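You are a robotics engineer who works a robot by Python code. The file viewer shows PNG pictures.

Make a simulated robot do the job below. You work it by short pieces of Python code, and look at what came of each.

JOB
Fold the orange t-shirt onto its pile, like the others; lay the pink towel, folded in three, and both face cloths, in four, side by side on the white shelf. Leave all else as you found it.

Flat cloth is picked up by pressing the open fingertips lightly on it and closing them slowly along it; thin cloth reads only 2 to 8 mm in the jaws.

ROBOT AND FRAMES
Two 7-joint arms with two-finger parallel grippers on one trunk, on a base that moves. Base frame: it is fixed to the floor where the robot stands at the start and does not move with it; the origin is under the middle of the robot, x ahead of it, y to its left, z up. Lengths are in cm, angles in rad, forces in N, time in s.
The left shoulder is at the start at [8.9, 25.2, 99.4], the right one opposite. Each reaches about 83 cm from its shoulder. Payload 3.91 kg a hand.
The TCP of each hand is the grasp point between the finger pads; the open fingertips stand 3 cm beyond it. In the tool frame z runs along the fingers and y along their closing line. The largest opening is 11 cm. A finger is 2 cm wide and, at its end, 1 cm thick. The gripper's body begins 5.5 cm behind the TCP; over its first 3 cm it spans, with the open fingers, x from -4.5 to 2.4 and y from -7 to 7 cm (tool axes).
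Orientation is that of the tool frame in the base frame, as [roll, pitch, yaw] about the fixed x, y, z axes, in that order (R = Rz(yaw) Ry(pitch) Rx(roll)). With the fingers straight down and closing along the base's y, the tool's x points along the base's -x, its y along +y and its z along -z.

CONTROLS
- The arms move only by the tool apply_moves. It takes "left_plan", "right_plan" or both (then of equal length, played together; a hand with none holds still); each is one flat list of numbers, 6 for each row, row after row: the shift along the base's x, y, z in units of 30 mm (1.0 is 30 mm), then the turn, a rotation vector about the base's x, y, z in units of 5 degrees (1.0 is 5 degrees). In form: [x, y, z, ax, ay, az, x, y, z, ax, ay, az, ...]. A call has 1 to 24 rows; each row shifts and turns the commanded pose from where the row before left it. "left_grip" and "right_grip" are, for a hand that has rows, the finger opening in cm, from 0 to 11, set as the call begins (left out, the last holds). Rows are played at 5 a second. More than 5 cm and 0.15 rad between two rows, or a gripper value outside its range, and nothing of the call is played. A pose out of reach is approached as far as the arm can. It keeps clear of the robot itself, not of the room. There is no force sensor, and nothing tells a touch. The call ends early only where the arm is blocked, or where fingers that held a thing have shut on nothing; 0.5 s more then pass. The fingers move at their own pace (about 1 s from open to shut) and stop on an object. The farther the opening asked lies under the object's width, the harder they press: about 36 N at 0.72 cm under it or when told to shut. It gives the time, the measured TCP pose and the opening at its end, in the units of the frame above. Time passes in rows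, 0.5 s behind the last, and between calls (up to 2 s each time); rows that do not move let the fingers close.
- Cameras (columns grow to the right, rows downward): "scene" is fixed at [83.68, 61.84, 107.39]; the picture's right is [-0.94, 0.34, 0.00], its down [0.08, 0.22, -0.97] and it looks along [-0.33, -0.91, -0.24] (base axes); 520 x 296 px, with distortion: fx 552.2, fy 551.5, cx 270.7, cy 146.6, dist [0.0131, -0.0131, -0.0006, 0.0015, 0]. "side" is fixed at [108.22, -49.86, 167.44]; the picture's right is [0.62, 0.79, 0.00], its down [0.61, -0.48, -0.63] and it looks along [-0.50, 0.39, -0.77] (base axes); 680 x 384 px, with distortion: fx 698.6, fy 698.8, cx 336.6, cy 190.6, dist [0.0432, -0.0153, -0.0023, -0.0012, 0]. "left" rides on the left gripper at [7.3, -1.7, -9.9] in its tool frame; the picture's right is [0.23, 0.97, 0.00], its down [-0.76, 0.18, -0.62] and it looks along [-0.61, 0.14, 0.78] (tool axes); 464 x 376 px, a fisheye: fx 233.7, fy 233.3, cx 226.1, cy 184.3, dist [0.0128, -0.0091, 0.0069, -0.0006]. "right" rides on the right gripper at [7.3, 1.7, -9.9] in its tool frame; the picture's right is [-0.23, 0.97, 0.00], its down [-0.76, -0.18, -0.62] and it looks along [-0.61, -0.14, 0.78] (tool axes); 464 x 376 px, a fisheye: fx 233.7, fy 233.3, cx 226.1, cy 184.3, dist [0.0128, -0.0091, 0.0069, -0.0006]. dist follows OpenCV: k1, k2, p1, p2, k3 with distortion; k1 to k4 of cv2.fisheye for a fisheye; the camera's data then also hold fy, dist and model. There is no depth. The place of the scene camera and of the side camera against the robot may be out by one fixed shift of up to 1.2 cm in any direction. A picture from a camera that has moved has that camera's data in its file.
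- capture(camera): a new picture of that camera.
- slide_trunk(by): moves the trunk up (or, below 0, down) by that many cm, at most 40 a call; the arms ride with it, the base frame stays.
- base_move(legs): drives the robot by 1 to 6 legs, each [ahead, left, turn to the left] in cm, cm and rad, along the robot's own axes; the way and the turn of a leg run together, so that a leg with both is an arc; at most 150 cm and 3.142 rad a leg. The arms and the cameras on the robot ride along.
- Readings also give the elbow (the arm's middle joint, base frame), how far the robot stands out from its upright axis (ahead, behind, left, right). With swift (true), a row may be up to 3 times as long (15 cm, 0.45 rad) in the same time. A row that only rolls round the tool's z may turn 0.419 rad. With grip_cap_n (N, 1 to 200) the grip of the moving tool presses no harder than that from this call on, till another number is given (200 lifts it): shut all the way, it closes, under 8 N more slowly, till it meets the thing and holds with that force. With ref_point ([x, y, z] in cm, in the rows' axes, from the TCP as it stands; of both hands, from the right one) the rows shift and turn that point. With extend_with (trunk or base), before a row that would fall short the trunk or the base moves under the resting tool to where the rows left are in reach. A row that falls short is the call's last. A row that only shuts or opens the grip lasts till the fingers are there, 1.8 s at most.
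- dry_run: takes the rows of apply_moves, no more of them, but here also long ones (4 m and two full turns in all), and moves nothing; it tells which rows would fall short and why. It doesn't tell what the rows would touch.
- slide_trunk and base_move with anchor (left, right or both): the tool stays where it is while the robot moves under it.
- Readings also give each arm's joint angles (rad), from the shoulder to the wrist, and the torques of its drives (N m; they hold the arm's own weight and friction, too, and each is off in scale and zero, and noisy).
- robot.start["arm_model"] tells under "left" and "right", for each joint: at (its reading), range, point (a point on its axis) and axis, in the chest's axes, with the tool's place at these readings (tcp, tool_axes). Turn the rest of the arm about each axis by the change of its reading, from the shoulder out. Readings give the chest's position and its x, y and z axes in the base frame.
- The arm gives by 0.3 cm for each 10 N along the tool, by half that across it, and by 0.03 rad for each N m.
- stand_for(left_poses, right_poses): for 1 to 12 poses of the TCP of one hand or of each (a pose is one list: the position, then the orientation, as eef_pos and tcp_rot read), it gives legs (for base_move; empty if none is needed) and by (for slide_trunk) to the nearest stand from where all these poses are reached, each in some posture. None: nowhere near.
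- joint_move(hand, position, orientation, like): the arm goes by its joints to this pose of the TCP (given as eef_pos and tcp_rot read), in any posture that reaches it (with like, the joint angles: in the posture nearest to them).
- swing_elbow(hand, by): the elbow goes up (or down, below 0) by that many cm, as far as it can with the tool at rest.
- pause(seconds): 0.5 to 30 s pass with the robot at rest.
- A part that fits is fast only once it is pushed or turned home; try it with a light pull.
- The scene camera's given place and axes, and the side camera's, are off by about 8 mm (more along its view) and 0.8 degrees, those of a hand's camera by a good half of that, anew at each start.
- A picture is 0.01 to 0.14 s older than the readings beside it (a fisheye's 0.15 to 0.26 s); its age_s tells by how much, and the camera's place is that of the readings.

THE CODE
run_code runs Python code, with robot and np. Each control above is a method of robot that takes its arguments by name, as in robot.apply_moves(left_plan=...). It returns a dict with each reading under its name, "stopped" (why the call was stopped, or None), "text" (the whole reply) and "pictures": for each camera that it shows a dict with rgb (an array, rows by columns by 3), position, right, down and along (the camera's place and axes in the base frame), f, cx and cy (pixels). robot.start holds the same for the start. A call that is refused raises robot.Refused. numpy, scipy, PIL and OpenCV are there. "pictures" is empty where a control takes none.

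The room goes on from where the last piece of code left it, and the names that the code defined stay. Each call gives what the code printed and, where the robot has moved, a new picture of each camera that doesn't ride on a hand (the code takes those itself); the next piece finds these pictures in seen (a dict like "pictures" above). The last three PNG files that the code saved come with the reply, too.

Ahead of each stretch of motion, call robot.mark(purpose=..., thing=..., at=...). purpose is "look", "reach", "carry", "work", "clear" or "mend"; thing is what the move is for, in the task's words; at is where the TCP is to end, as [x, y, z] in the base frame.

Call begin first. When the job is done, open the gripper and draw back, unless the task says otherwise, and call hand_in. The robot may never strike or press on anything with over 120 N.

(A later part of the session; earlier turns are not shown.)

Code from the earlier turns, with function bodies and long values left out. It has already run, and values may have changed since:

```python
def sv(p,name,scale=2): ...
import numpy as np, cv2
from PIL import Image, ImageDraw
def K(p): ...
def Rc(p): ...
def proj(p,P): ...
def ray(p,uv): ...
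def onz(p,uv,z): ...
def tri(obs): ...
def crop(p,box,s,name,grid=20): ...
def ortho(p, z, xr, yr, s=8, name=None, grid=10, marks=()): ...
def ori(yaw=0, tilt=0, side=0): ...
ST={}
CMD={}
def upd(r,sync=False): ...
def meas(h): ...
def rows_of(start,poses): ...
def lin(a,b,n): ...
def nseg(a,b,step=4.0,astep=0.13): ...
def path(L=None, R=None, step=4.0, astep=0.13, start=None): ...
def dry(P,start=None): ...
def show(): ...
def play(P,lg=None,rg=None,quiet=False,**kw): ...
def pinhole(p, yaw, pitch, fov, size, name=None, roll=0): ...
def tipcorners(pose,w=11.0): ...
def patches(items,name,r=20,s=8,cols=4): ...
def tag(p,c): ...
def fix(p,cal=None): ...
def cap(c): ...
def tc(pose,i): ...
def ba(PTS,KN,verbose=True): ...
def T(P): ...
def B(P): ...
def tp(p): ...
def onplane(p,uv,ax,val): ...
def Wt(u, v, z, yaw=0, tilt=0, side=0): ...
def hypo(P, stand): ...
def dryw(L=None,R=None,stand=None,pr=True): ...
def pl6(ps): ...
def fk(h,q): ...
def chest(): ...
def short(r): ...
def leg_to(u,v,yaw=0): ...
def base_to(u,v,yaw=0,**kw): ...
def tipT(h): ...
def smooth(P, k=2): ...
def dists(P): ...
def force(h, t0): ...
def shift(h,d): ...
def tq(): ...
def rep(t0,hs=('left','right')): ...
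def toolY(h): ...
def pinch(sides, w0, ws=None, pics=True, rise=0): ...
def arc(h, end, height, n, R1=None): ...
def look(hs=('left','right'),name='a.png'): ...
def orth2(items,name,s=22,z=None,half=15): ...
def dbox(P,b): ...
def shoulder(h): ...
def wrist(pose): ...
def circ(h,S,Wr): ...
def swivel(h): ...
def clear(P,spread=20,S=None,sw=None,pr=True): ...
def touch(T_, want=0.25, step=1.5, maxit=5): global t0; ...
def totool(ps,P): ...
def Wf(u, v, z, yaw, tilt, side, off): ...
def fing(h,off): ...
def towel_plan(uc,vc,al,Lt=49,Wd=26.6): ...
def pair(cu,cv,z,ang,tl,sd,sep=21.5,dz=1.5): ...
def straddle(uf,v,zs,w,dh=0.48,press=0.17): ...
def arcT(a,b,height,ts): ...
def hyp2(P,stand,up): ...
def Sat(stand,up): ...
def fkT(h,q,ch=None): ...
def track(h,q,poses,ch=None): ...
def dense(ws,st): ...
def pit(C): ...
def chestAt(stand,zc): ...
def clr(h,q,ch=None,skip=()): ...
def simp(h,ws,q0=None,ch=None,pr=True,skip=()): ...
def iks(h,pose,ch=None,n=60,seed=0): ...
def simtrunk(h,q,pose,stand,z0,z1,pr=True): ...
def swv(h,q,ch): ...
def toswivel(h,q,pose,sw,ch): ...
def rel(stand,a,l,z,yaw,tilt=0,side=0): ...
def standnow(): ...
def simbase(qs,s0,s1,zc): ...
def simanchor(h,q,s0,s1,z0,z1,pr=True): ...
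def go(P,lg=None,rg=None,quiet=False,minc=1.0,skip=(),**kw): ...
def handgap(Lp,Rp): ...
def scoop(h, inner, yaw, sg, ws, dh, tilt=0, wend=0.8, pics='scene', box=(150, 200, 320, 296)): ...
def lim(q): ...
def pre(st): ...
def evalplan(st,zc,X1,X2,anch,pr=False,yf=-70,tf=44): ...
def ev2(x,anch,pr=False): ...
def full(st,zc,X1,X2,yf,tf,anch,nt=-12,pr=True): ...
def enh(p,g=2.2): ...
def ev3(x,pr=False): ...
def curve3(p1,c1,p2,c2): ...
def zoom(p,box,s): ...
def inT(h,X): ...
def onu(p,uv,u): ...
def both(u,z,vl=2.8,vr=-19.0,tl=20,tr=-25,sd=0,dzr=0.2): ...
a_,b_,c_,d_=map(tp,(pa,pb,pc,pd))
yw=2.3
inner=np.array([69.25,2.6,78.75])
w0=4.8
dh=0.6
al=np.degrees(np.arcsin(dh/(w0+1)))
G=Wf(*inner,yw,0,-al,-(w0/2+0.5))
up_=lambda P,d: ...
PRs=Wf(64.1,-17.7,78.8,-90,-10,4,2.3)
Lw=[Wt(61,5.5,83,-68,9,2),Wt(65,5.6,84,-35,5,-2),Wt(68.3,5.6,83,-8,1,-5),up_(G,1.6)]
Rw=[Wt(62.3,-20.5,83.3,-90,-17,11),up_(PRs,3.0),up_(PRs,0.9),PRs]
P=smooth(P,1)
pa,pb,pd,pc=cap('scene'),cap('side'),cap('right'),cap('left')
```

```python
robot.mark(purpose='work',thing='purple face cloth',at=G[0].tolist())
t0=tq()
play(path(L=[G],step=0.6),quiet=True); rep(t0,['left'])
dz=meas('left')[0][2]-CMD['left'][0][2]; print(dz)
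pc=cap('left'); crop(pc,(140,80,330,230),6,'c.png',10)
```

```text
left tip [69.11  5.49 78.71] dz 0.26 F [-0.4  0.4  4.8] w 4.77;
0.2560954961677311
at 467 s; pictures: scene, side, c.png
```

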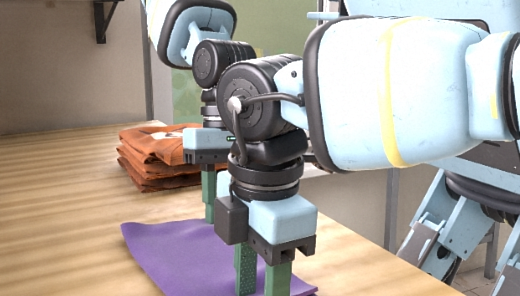

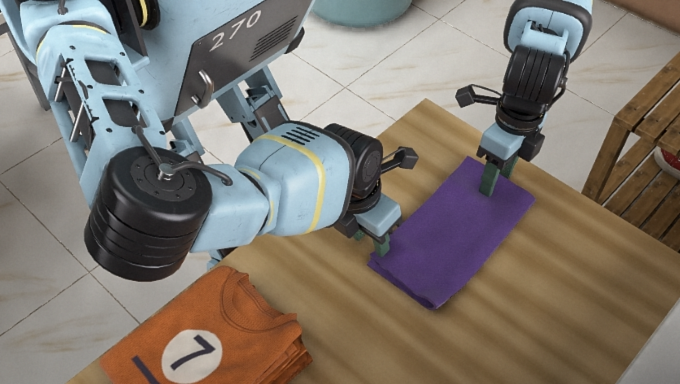

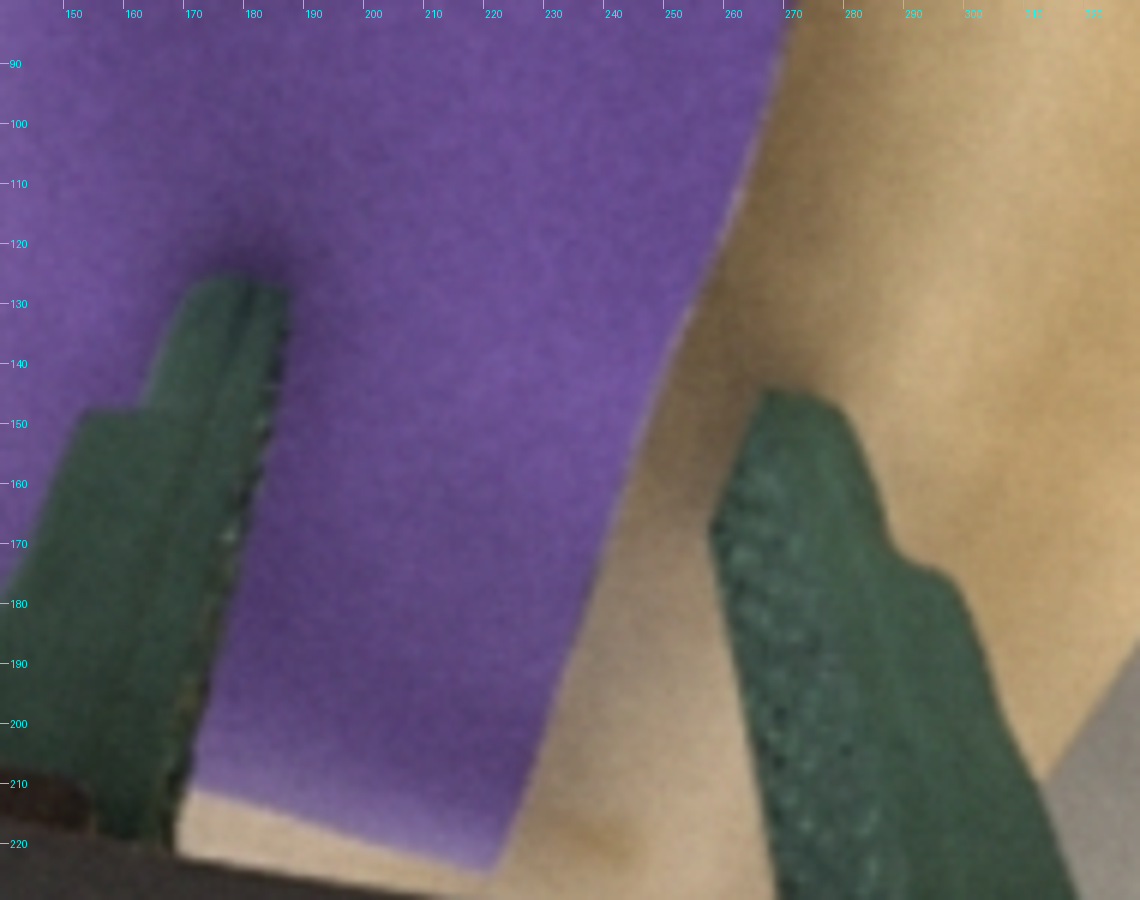

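```python
scoop('left',inner,yw,1,[3.9,3.0,2.2],dh,pics='left',box=(140,80,330,230))
crop(cap('scene'),(200,220,340,296),9,'a.png',10)
```

```text
left tip [69.15  5.17 78.7 ] dz 0.25 F [0.2 2.2 4.5] w 3.9;
  left tip [69.14  4.69 78.7 ] dz 0.25 F [-1.   2.6  4.7] w 3.01;
  left tip [69.2   4.16 78.72] dz 0.27 F [0.5 0.1 4.7] w 2.3;
at 470 s; pictures: scene, side, p.png, a.png
```

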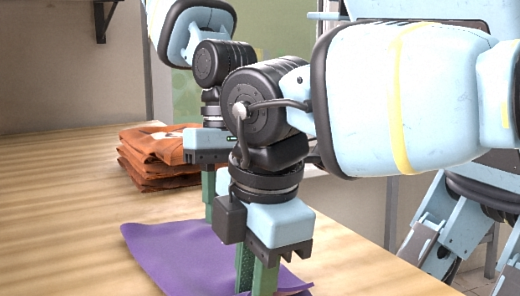

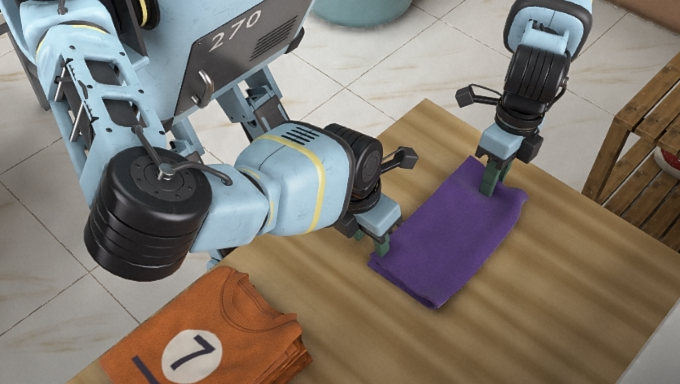

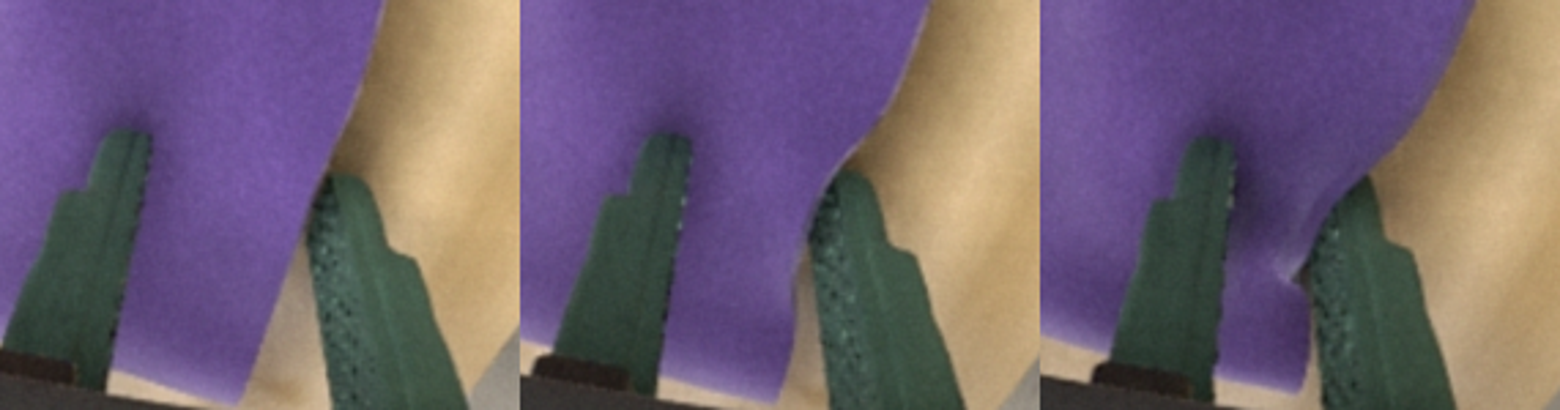

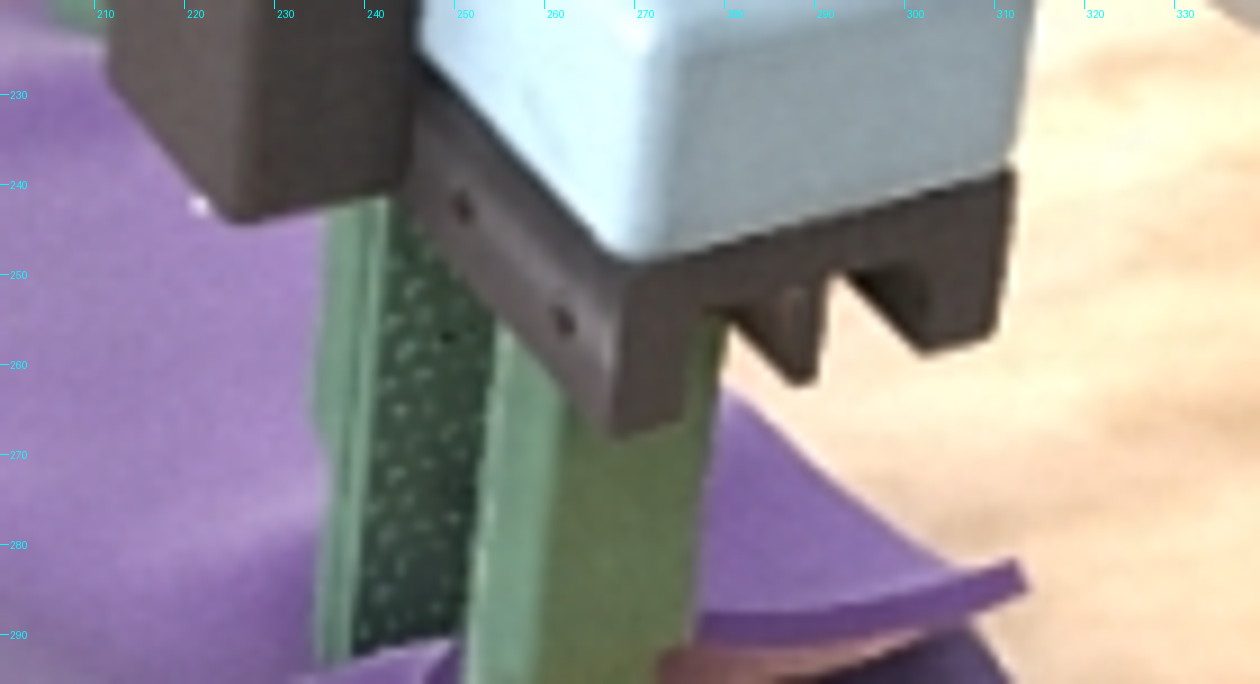

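```python
scoop('left',inner,yw,1,[1.5,0],dh,pics='left',box=(140,80,330,230))
crop(cap('side'),(440,140,550,230),10,'a.png',10); print(ST['left_gripper_width'],tipT('left'))
```

```text
left tip [69.22  3.92 78.75] dz 0.30 F [1.5 1.2 4.3] w 1.31;
  left tip [69.21  3.66 78.79] dz 0.34 F [-1.9  5.2  7.5] w 0.86;
0.86 [69.20895994  3.65992314 78.79033647]
at 471 s; pictures: scene, side, p.png, a.png
```

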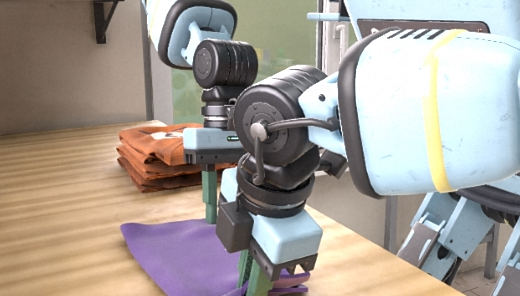

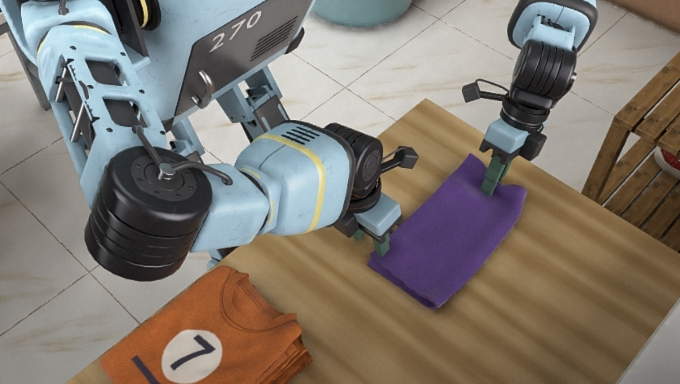

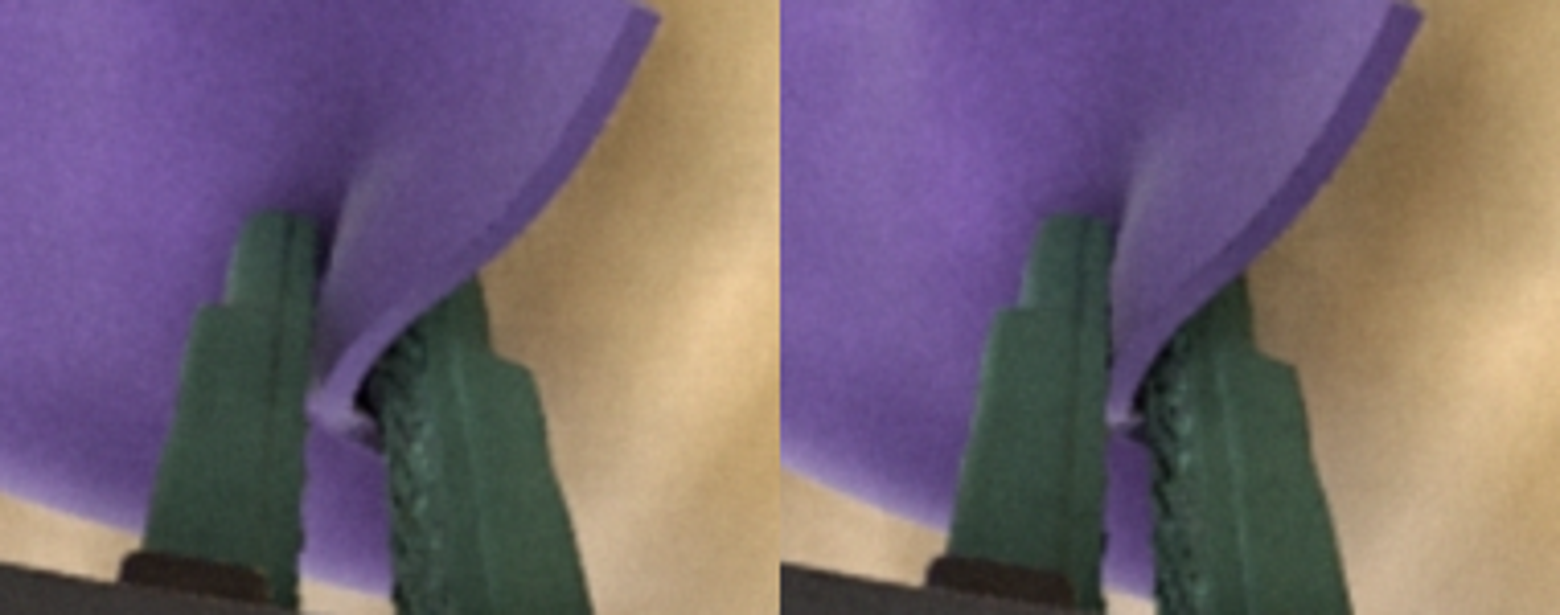

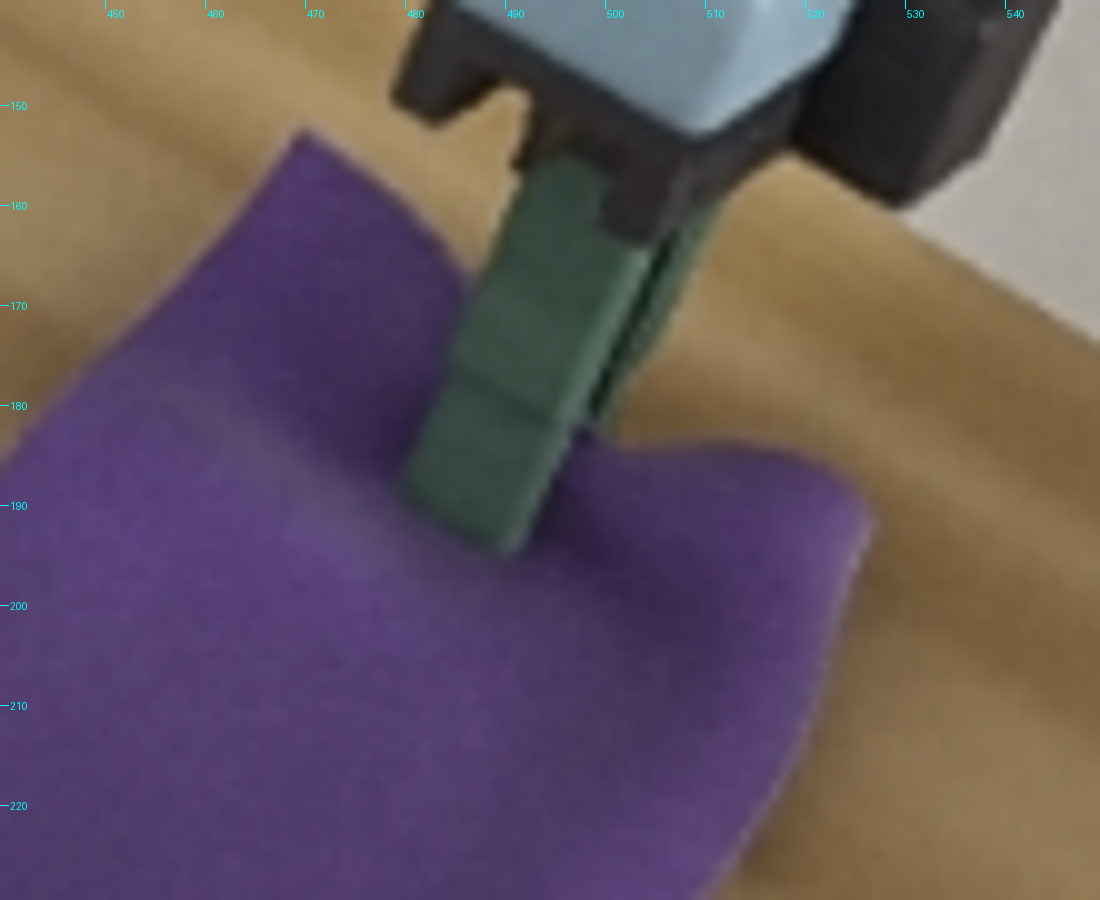

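```python
tl=tipT('left'); n=16; Ls=[]
e=np.array([70.0,-16.7,80.7])
for k in range(1,n+1):
    t_=k/n; th=np.pi*t_; s=(1-np.cos(th))/2
    q_=tl+(e-tl)*s; q_[2]+=7.3*np.sin(th)**0.9 if k<n else 0
    Ls.append(Wt(*q_,yw,0,-19.5+(36+19.5)*(0.5*s+0.5*t_)))
Rw=[Wt(61.8,-18,82,-90,-10,4),Wt(65,-28,90,-110,-10,2),Wt(73,-42,96,-145,-12,0),Wt(77,-47,97,-165,-15,0)]
Rp=[]; cur=CMD['right']
for w,m in zip(Rw,(2,5,6,3)): Rp+=lin(cur,w,m); cur=w
Rp=smooth({'right':Rp},1)['right']
print([round(handgap(a,b),1) for a,b in zip(Ls,Rp)])
simp('left',Ls[3::4]); simp('right',Rp[3::4]); print(short(dryw(Ls,Rp,pr=False)))
print(np.abs(np.array(rows_of(CMD['right'],Rp)).reshape(-1,6)).max(0))
```

```text
[11.0, 10.7, 10.9, 11.2, 11.3, 10.5, 9.1, 8.1, 8.2, 9.2, 9.6, 10.5, 11.1, 11.2, 12.3, 14.5]
   [69.  1. 84.] [ 1.77  0.67 -1.49  1.92  1.39 -1.42  1.28] elb [ 57.  32. 107.] (8.9, 'hand', 'table') err 0.0 lim j6 0.59
   [70. -7. 87.] [ 1.89  0.29 -1.57  1.7   1.42 -1.69  1.45] elb [ 62.  20. 110.] (15.1, 'hand', 'table') err 0.0 lim j6 0.31
   [ 70. -14.  86.] [ 1.91 -0.13 -1.69  1.25  1.43 -1.87  1.42] elb [ 62.   6. 110.] (13.1, 'hand', 'pile') err 0.0 lim j6 0.14
   [ 70. -17.  81.] [ 1.83 -0.34 -1.85  0.93  1.4  -1.9   1.34] elb [ 59.  -0. 107.] (6.6, 'hand', 'table') err 1.9 lim j2 0.06
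   [ 63. -22.  85.] [ 2.24  0.61 -2.06  2.2  -1.73  1.    0.17] elb [ 58. -54. 119.] (9.4, 'hand', 'pile') err 0.0 lim j4 0.32
   [ 66. -30.  91.] [ 2.39  0.88 -2.05  2.19 -1.55  1.1   0.15] elb [ 52. -61. 121.] (4.9, 'elbow', 'towel') err 0.0 lim j4 0.32
   [ 72. -40.  95.] [ 2.48  1.05 -2.05  2.02 -1.46  1.2   0.2 ] elb [ 47. -64. 121.] (4.4, 'elbow', 'towel') err 0.0 lim j1 0.49
   [ 77. -47.  97.] [ 2.51  1.09 -2.07  1.83 -1.49  1.22  0.43] elb [ 46. -65. 121.] (4.9, 'elbow', 'towel') err 0.0 lim j1 0.46
left: row 15, 16 (row 15: the arm would meet the robot's body; short by 1.6 cm and 0.052 rad
[0.53570882 0.70415671 0.55966707 0.10971799 0.16843554 1.33302746]
at 471 s; pictures: scene, side
```

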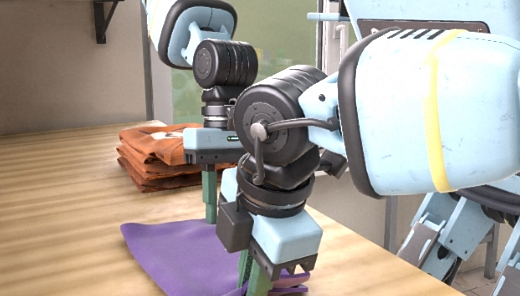

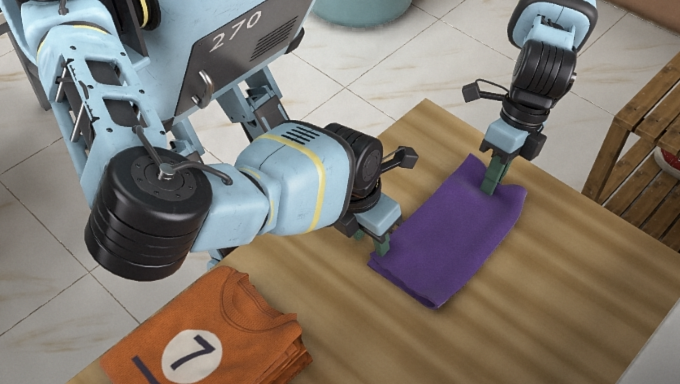

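```python
def mkL(sd,tlt):
    Ls=[]
    for k in range(1,n+1):
        t_=k/n; th=np.pi*t_; s=(1-np.cos(th))/2
        q_=tl+(e-tl)*s; q_[2]+=7.3*np.sin(th)**0.9 if k<n else 0
        Ls.append(Wt(*q_,yw,tlt*s,-19.5+(sd+19.5)*(0.5*s+0.5*t_)))
    return Ls
Rw=[Wt(61.8,-18,82,-90,-10,4),Wt(65,-29,90,-110,-10,2),Wt(74,-41,96,-145,-10,0),Wt(79,-45,97,-165,-12,0)]
Rp=[]; cur=CMD['right']
for w,m in zip(Rw,(2,4,5,5)): Rp+=lin(cur,w,m); cur=w
Rp=smooth({'right':Rp},1)['right']; print(simp('right',Rp,pr=False)[1:])
for sd,tlt in [(28,0),(24,0),(20,0),(26,8),(26,-8)]:
    Ls=mkL(sd,tlt); qs,w,e_=simp('left',Ls,pr=False); print(sd,tlt,qs[-1].round(2),w,round(e_,1),short(dryw(Ls,Rp,pr=False)),round(min(handgap(a,b) for a,b in zip(Ls,Rp)),1))
```

```text
((4.5, 'elbow', 'towel'), 0.00970439969718997)
28 0 [ 1.82 -0.3  -1.78  0.97  1.38 -1.82  1.34] (7.7, 'hand', 'table') 0.0 ok 11.0
24 0 [ 1.83 -0.24 -1.75  1.06  1.38 -1.78  1.37] (8.3, 'hand', 'table') 0.0 ok 11.0
20 0 [ 1.83 -0.19 -1.72  1.14  1.37 -1.73  1.39] (8.9, 'hand', 'table') 0.0 ok 11.1
26 8 [ 1.83 -0.25 -1.78  1.14  1.28 -1.79  1.5 ] (7.6, 'hand', 'table') 0.0 ok 11.0
26 -8 [ 1.81 -0.31 -1.75  0.85  1.46 -1.83  1.2 ] (7.3, 'hand', 'table') 0.0 ok 11.0
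at 471 s; pictures: scene, side
```

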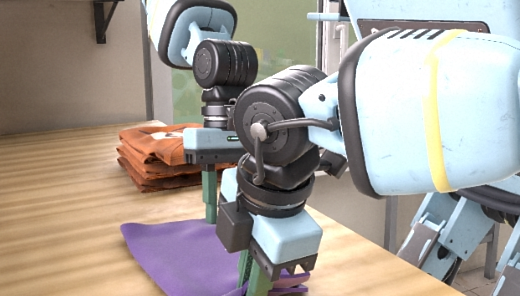

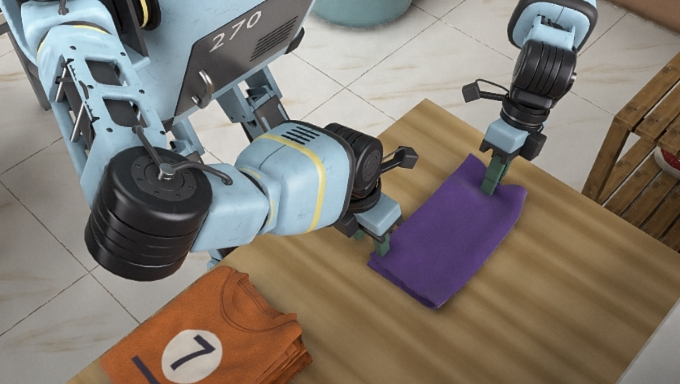

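```python
Ls=mkL(26,0)
robot.mark(purpose='work',thing='purple face cloth',at=Ls[-1][0].tolist())
go({'left':Ls,'right':Rp},rg=5.2)
pa,pb,pd,pc=cap('scene'),cap('side'),cap('right'),cap('left')
a_,b_,c_,d_=map(tp,(pa,pb,pc,pd))
crop(pa,(90,150,310,296),6,'a.png',10)
Image.fromarray(np.hstack([pc['rgb'],pd['rgb']])).resize((1578,639),Image.BICUBIC).save('c.png'); crop(pb,(340,180,530,330),6,'b.png',10)
```

```text
left [71.84 -7.9  83.43] err [-0.05  0.09  0.03] aerr 0.004 w 0.8 q [1.808, -0.262, -1.74, 1.026, 1.353, -1.808, 1.358] elb [59.22, 10.61, 107.11]
right [ 84.   -33.65  99.91] err [ 0.03  0.04 -0.02] aerr 0.003 w 5.22 q [2.484, 0.97, -2.072, 1.723, -1.424, 1.234, 0.428] elb [57.3, -55.31, 122.38]
t 474.9 base [24.8, -8.37, 0.14] chest [29.06, -7.55, 115.27] out [63.0, 29.0, 32.0, 59.0] trunk [-40.7, 10.8]
at 475 s; pictures: scene, side, a.png, c.png, b.png
```

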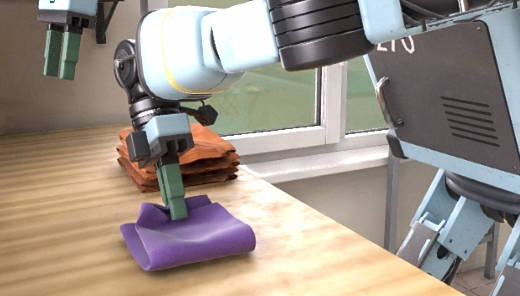

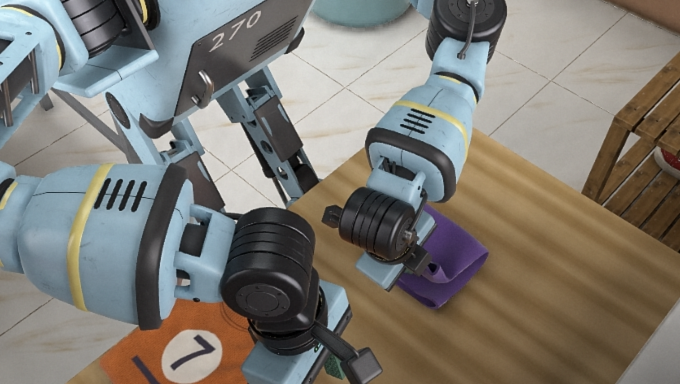

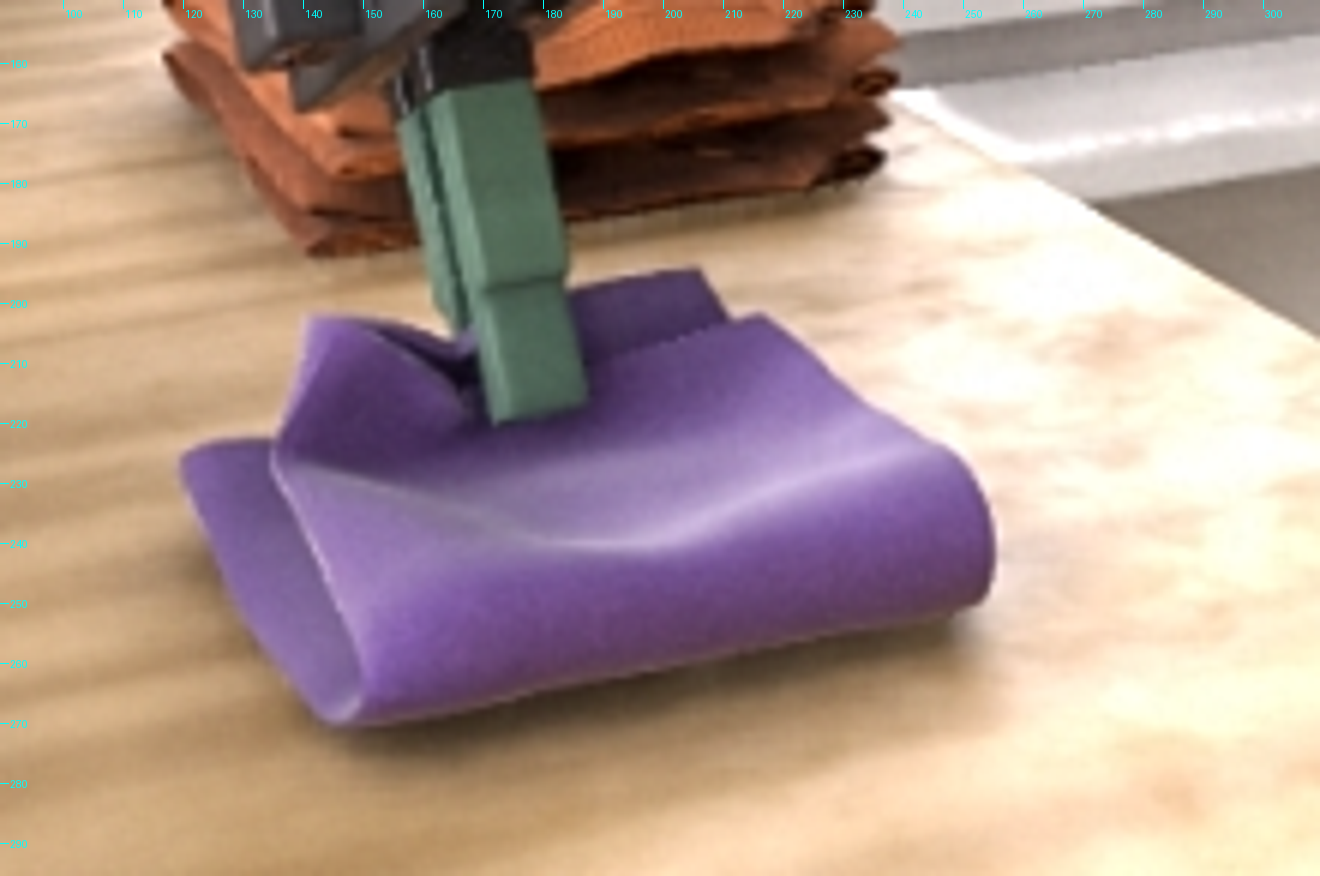

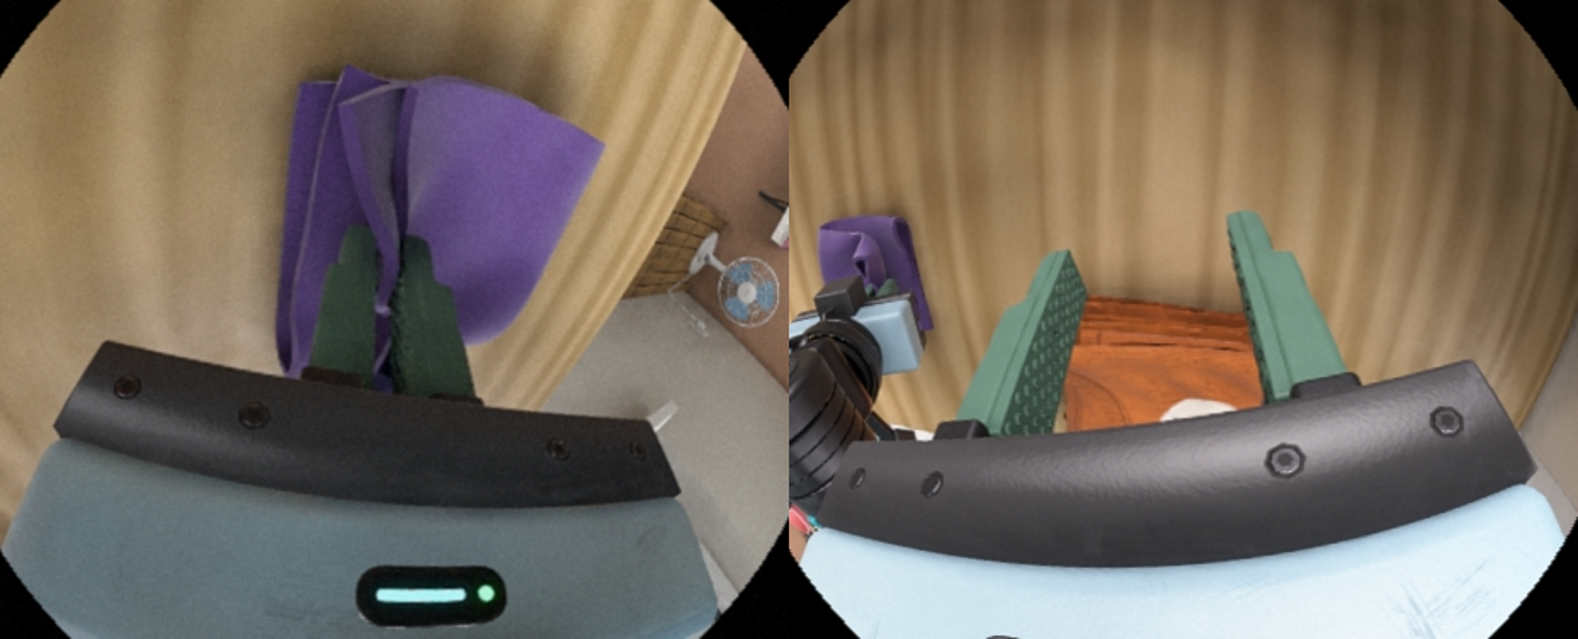

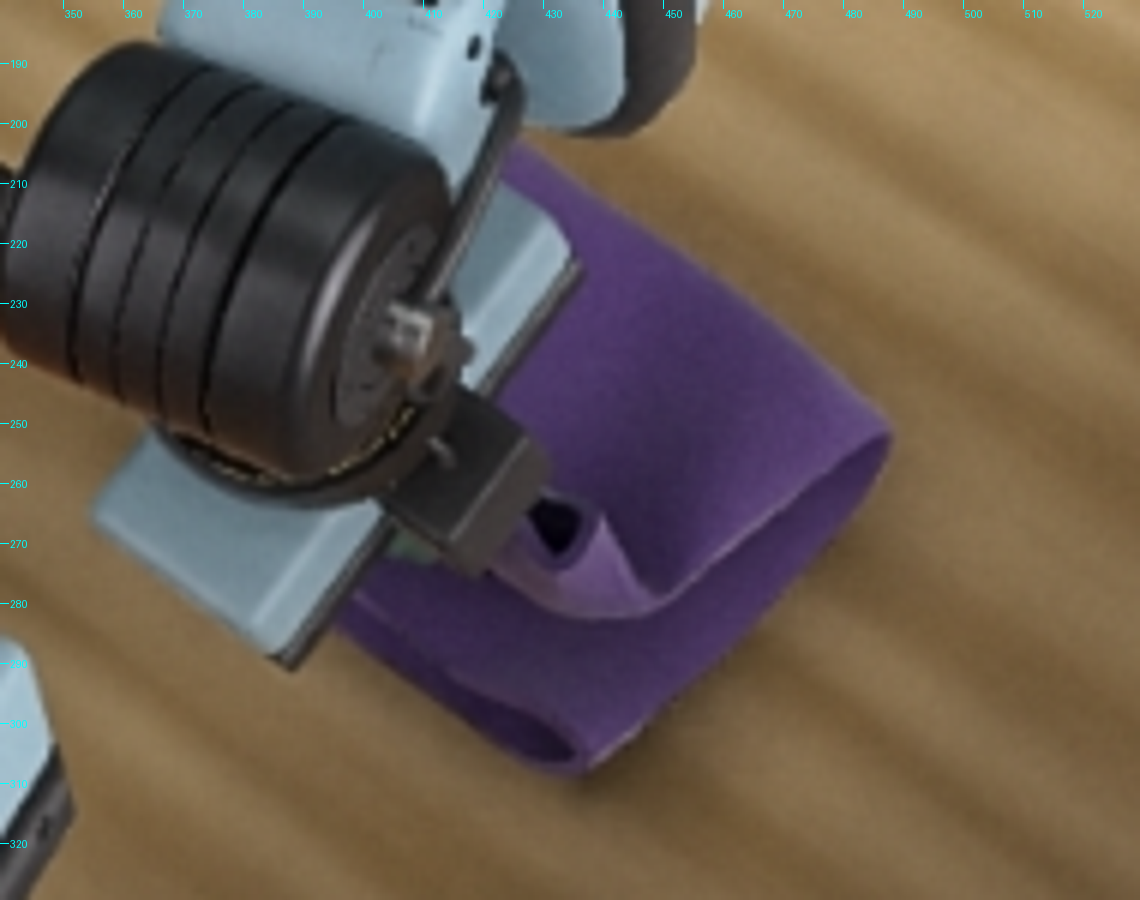

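```python
robot.mark(purpose='clear',thing='purple face cloth',at=Wt(70,-20,83,yw,0,10)[0].tolist())
PL=shift('left',(toolY('left')*0.4).tolist())
play({'left':[PL,PL]},lg=3.6,quiet=True)
pa,pb,pd,pc=cap('scene'),cap('side'),cap('right'),cap('left')
crop(pa,(90,170,290,290),7,'a.png',10); crop(pc,(140,20,380,240),5,'c.png',10); crop(pb,(370,200,510,320),7,'b.png',10)
```

```text
at 476 s; pictures: scene, side, a.png, c.png, b.png
```

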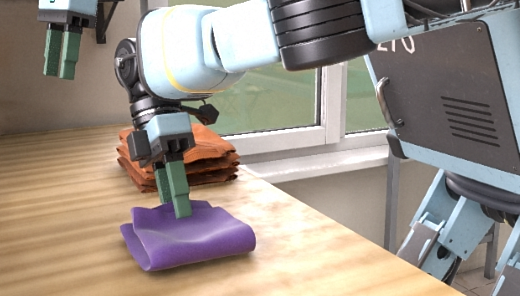

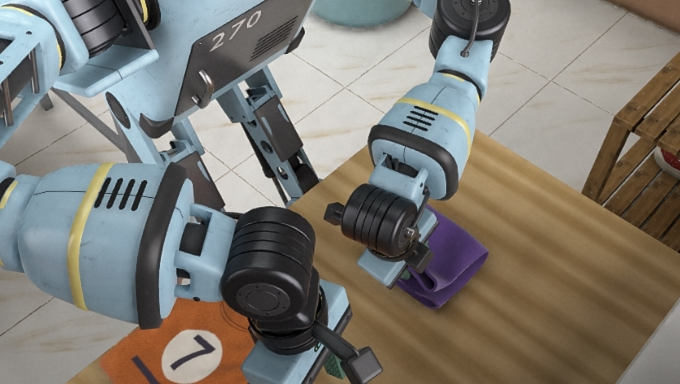

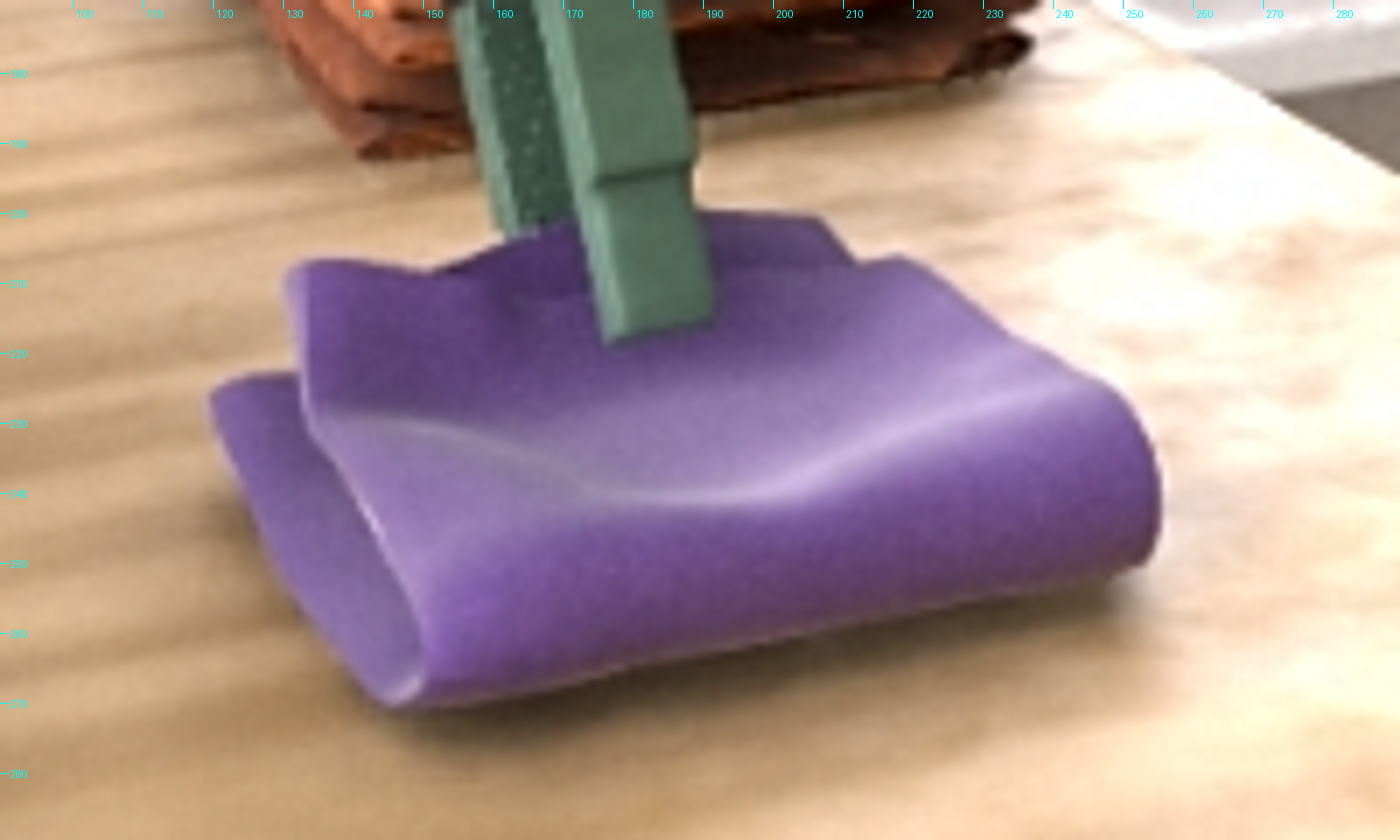

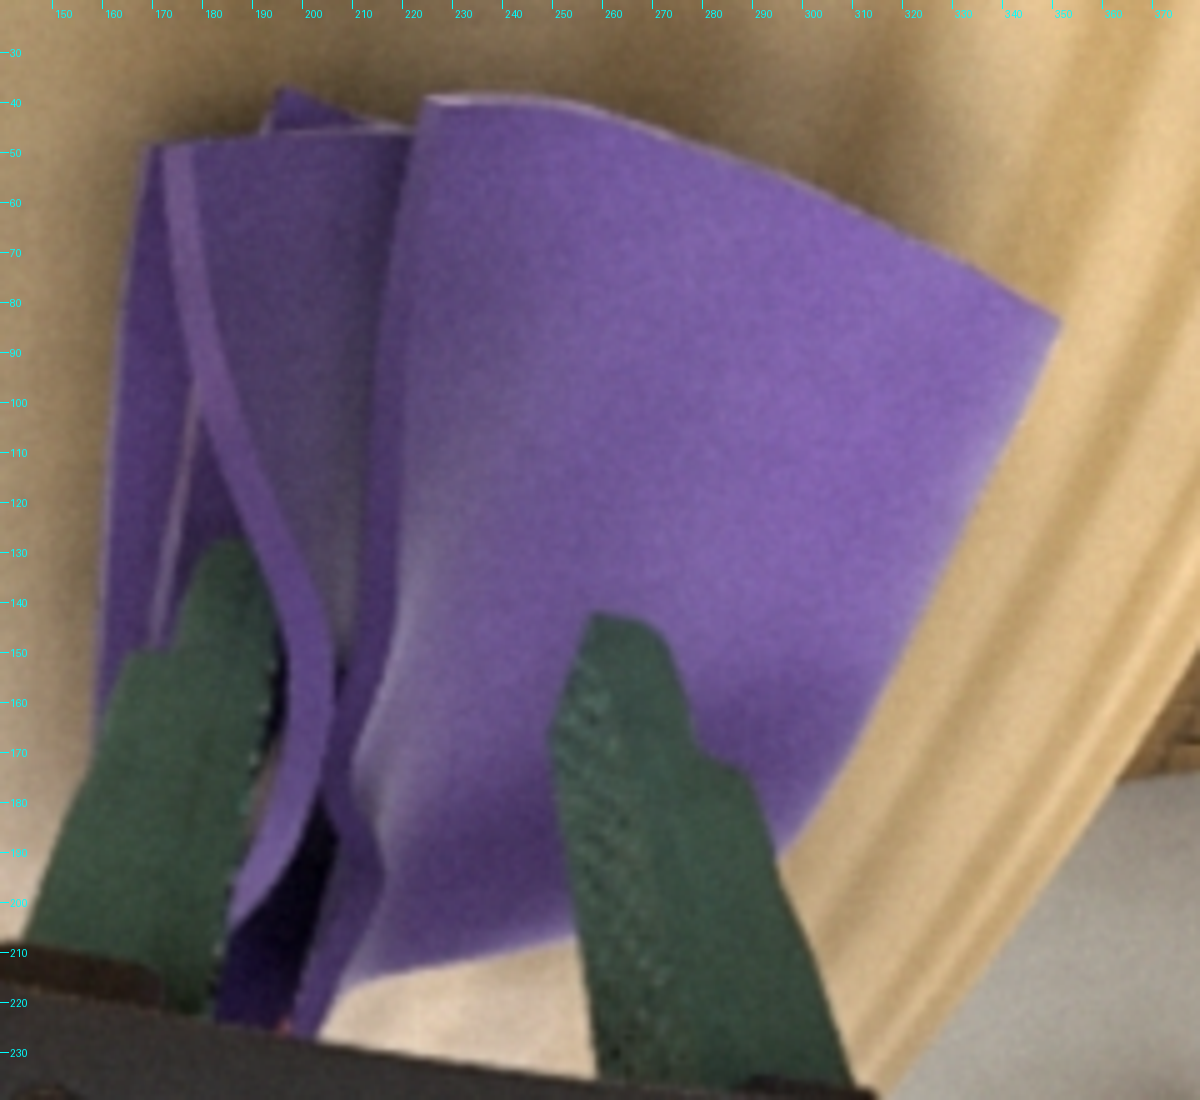

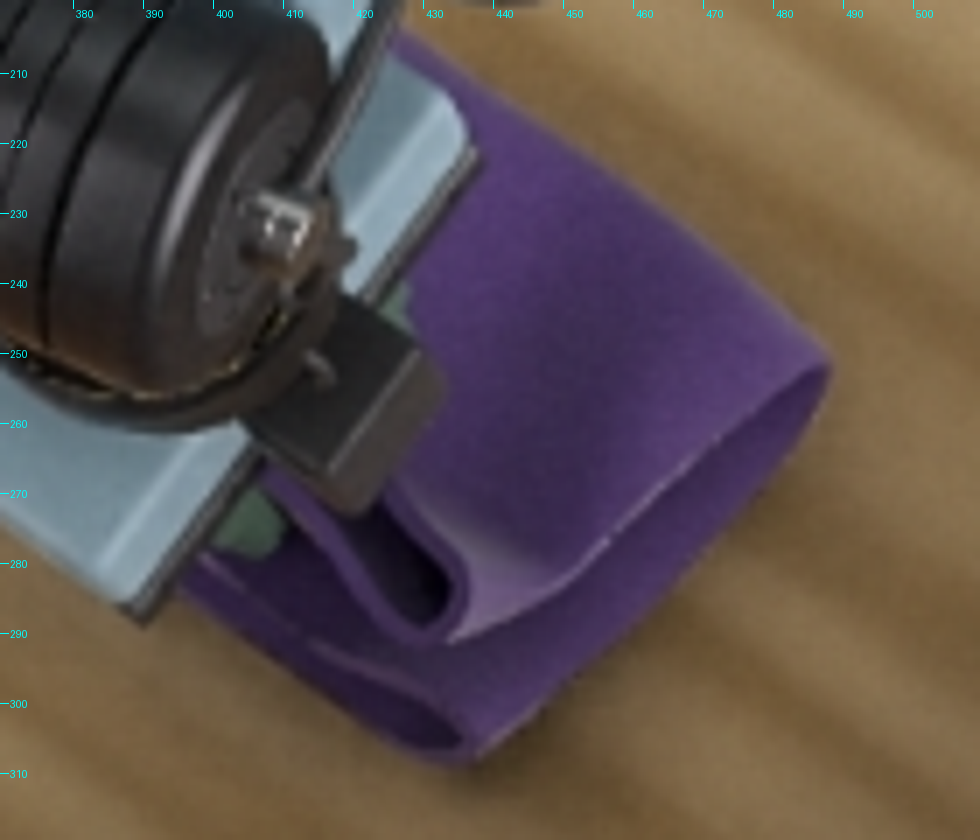

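```python
Lw=[Wt(70.2,-18.6,80.8,yw,0,15),Wt(70.3,-20.6,81.0,yw,0,4)]
go(path(L=Lw,step=0.8,astep=0.08),quiet=True)
pa,pb,pd,pc=cap('scene'),cap('side'),cap('right'),cap('left')
crop(pa,(90,170,290,290),7,'a.png',10); crop(pc,(150,20,420,240),5,'c.png',10); crop(pb,(370,190,510,320),7,'b.png',10)
```

```text
at 477 s; pictures: scene, side, a.png, c.png, b.png
```

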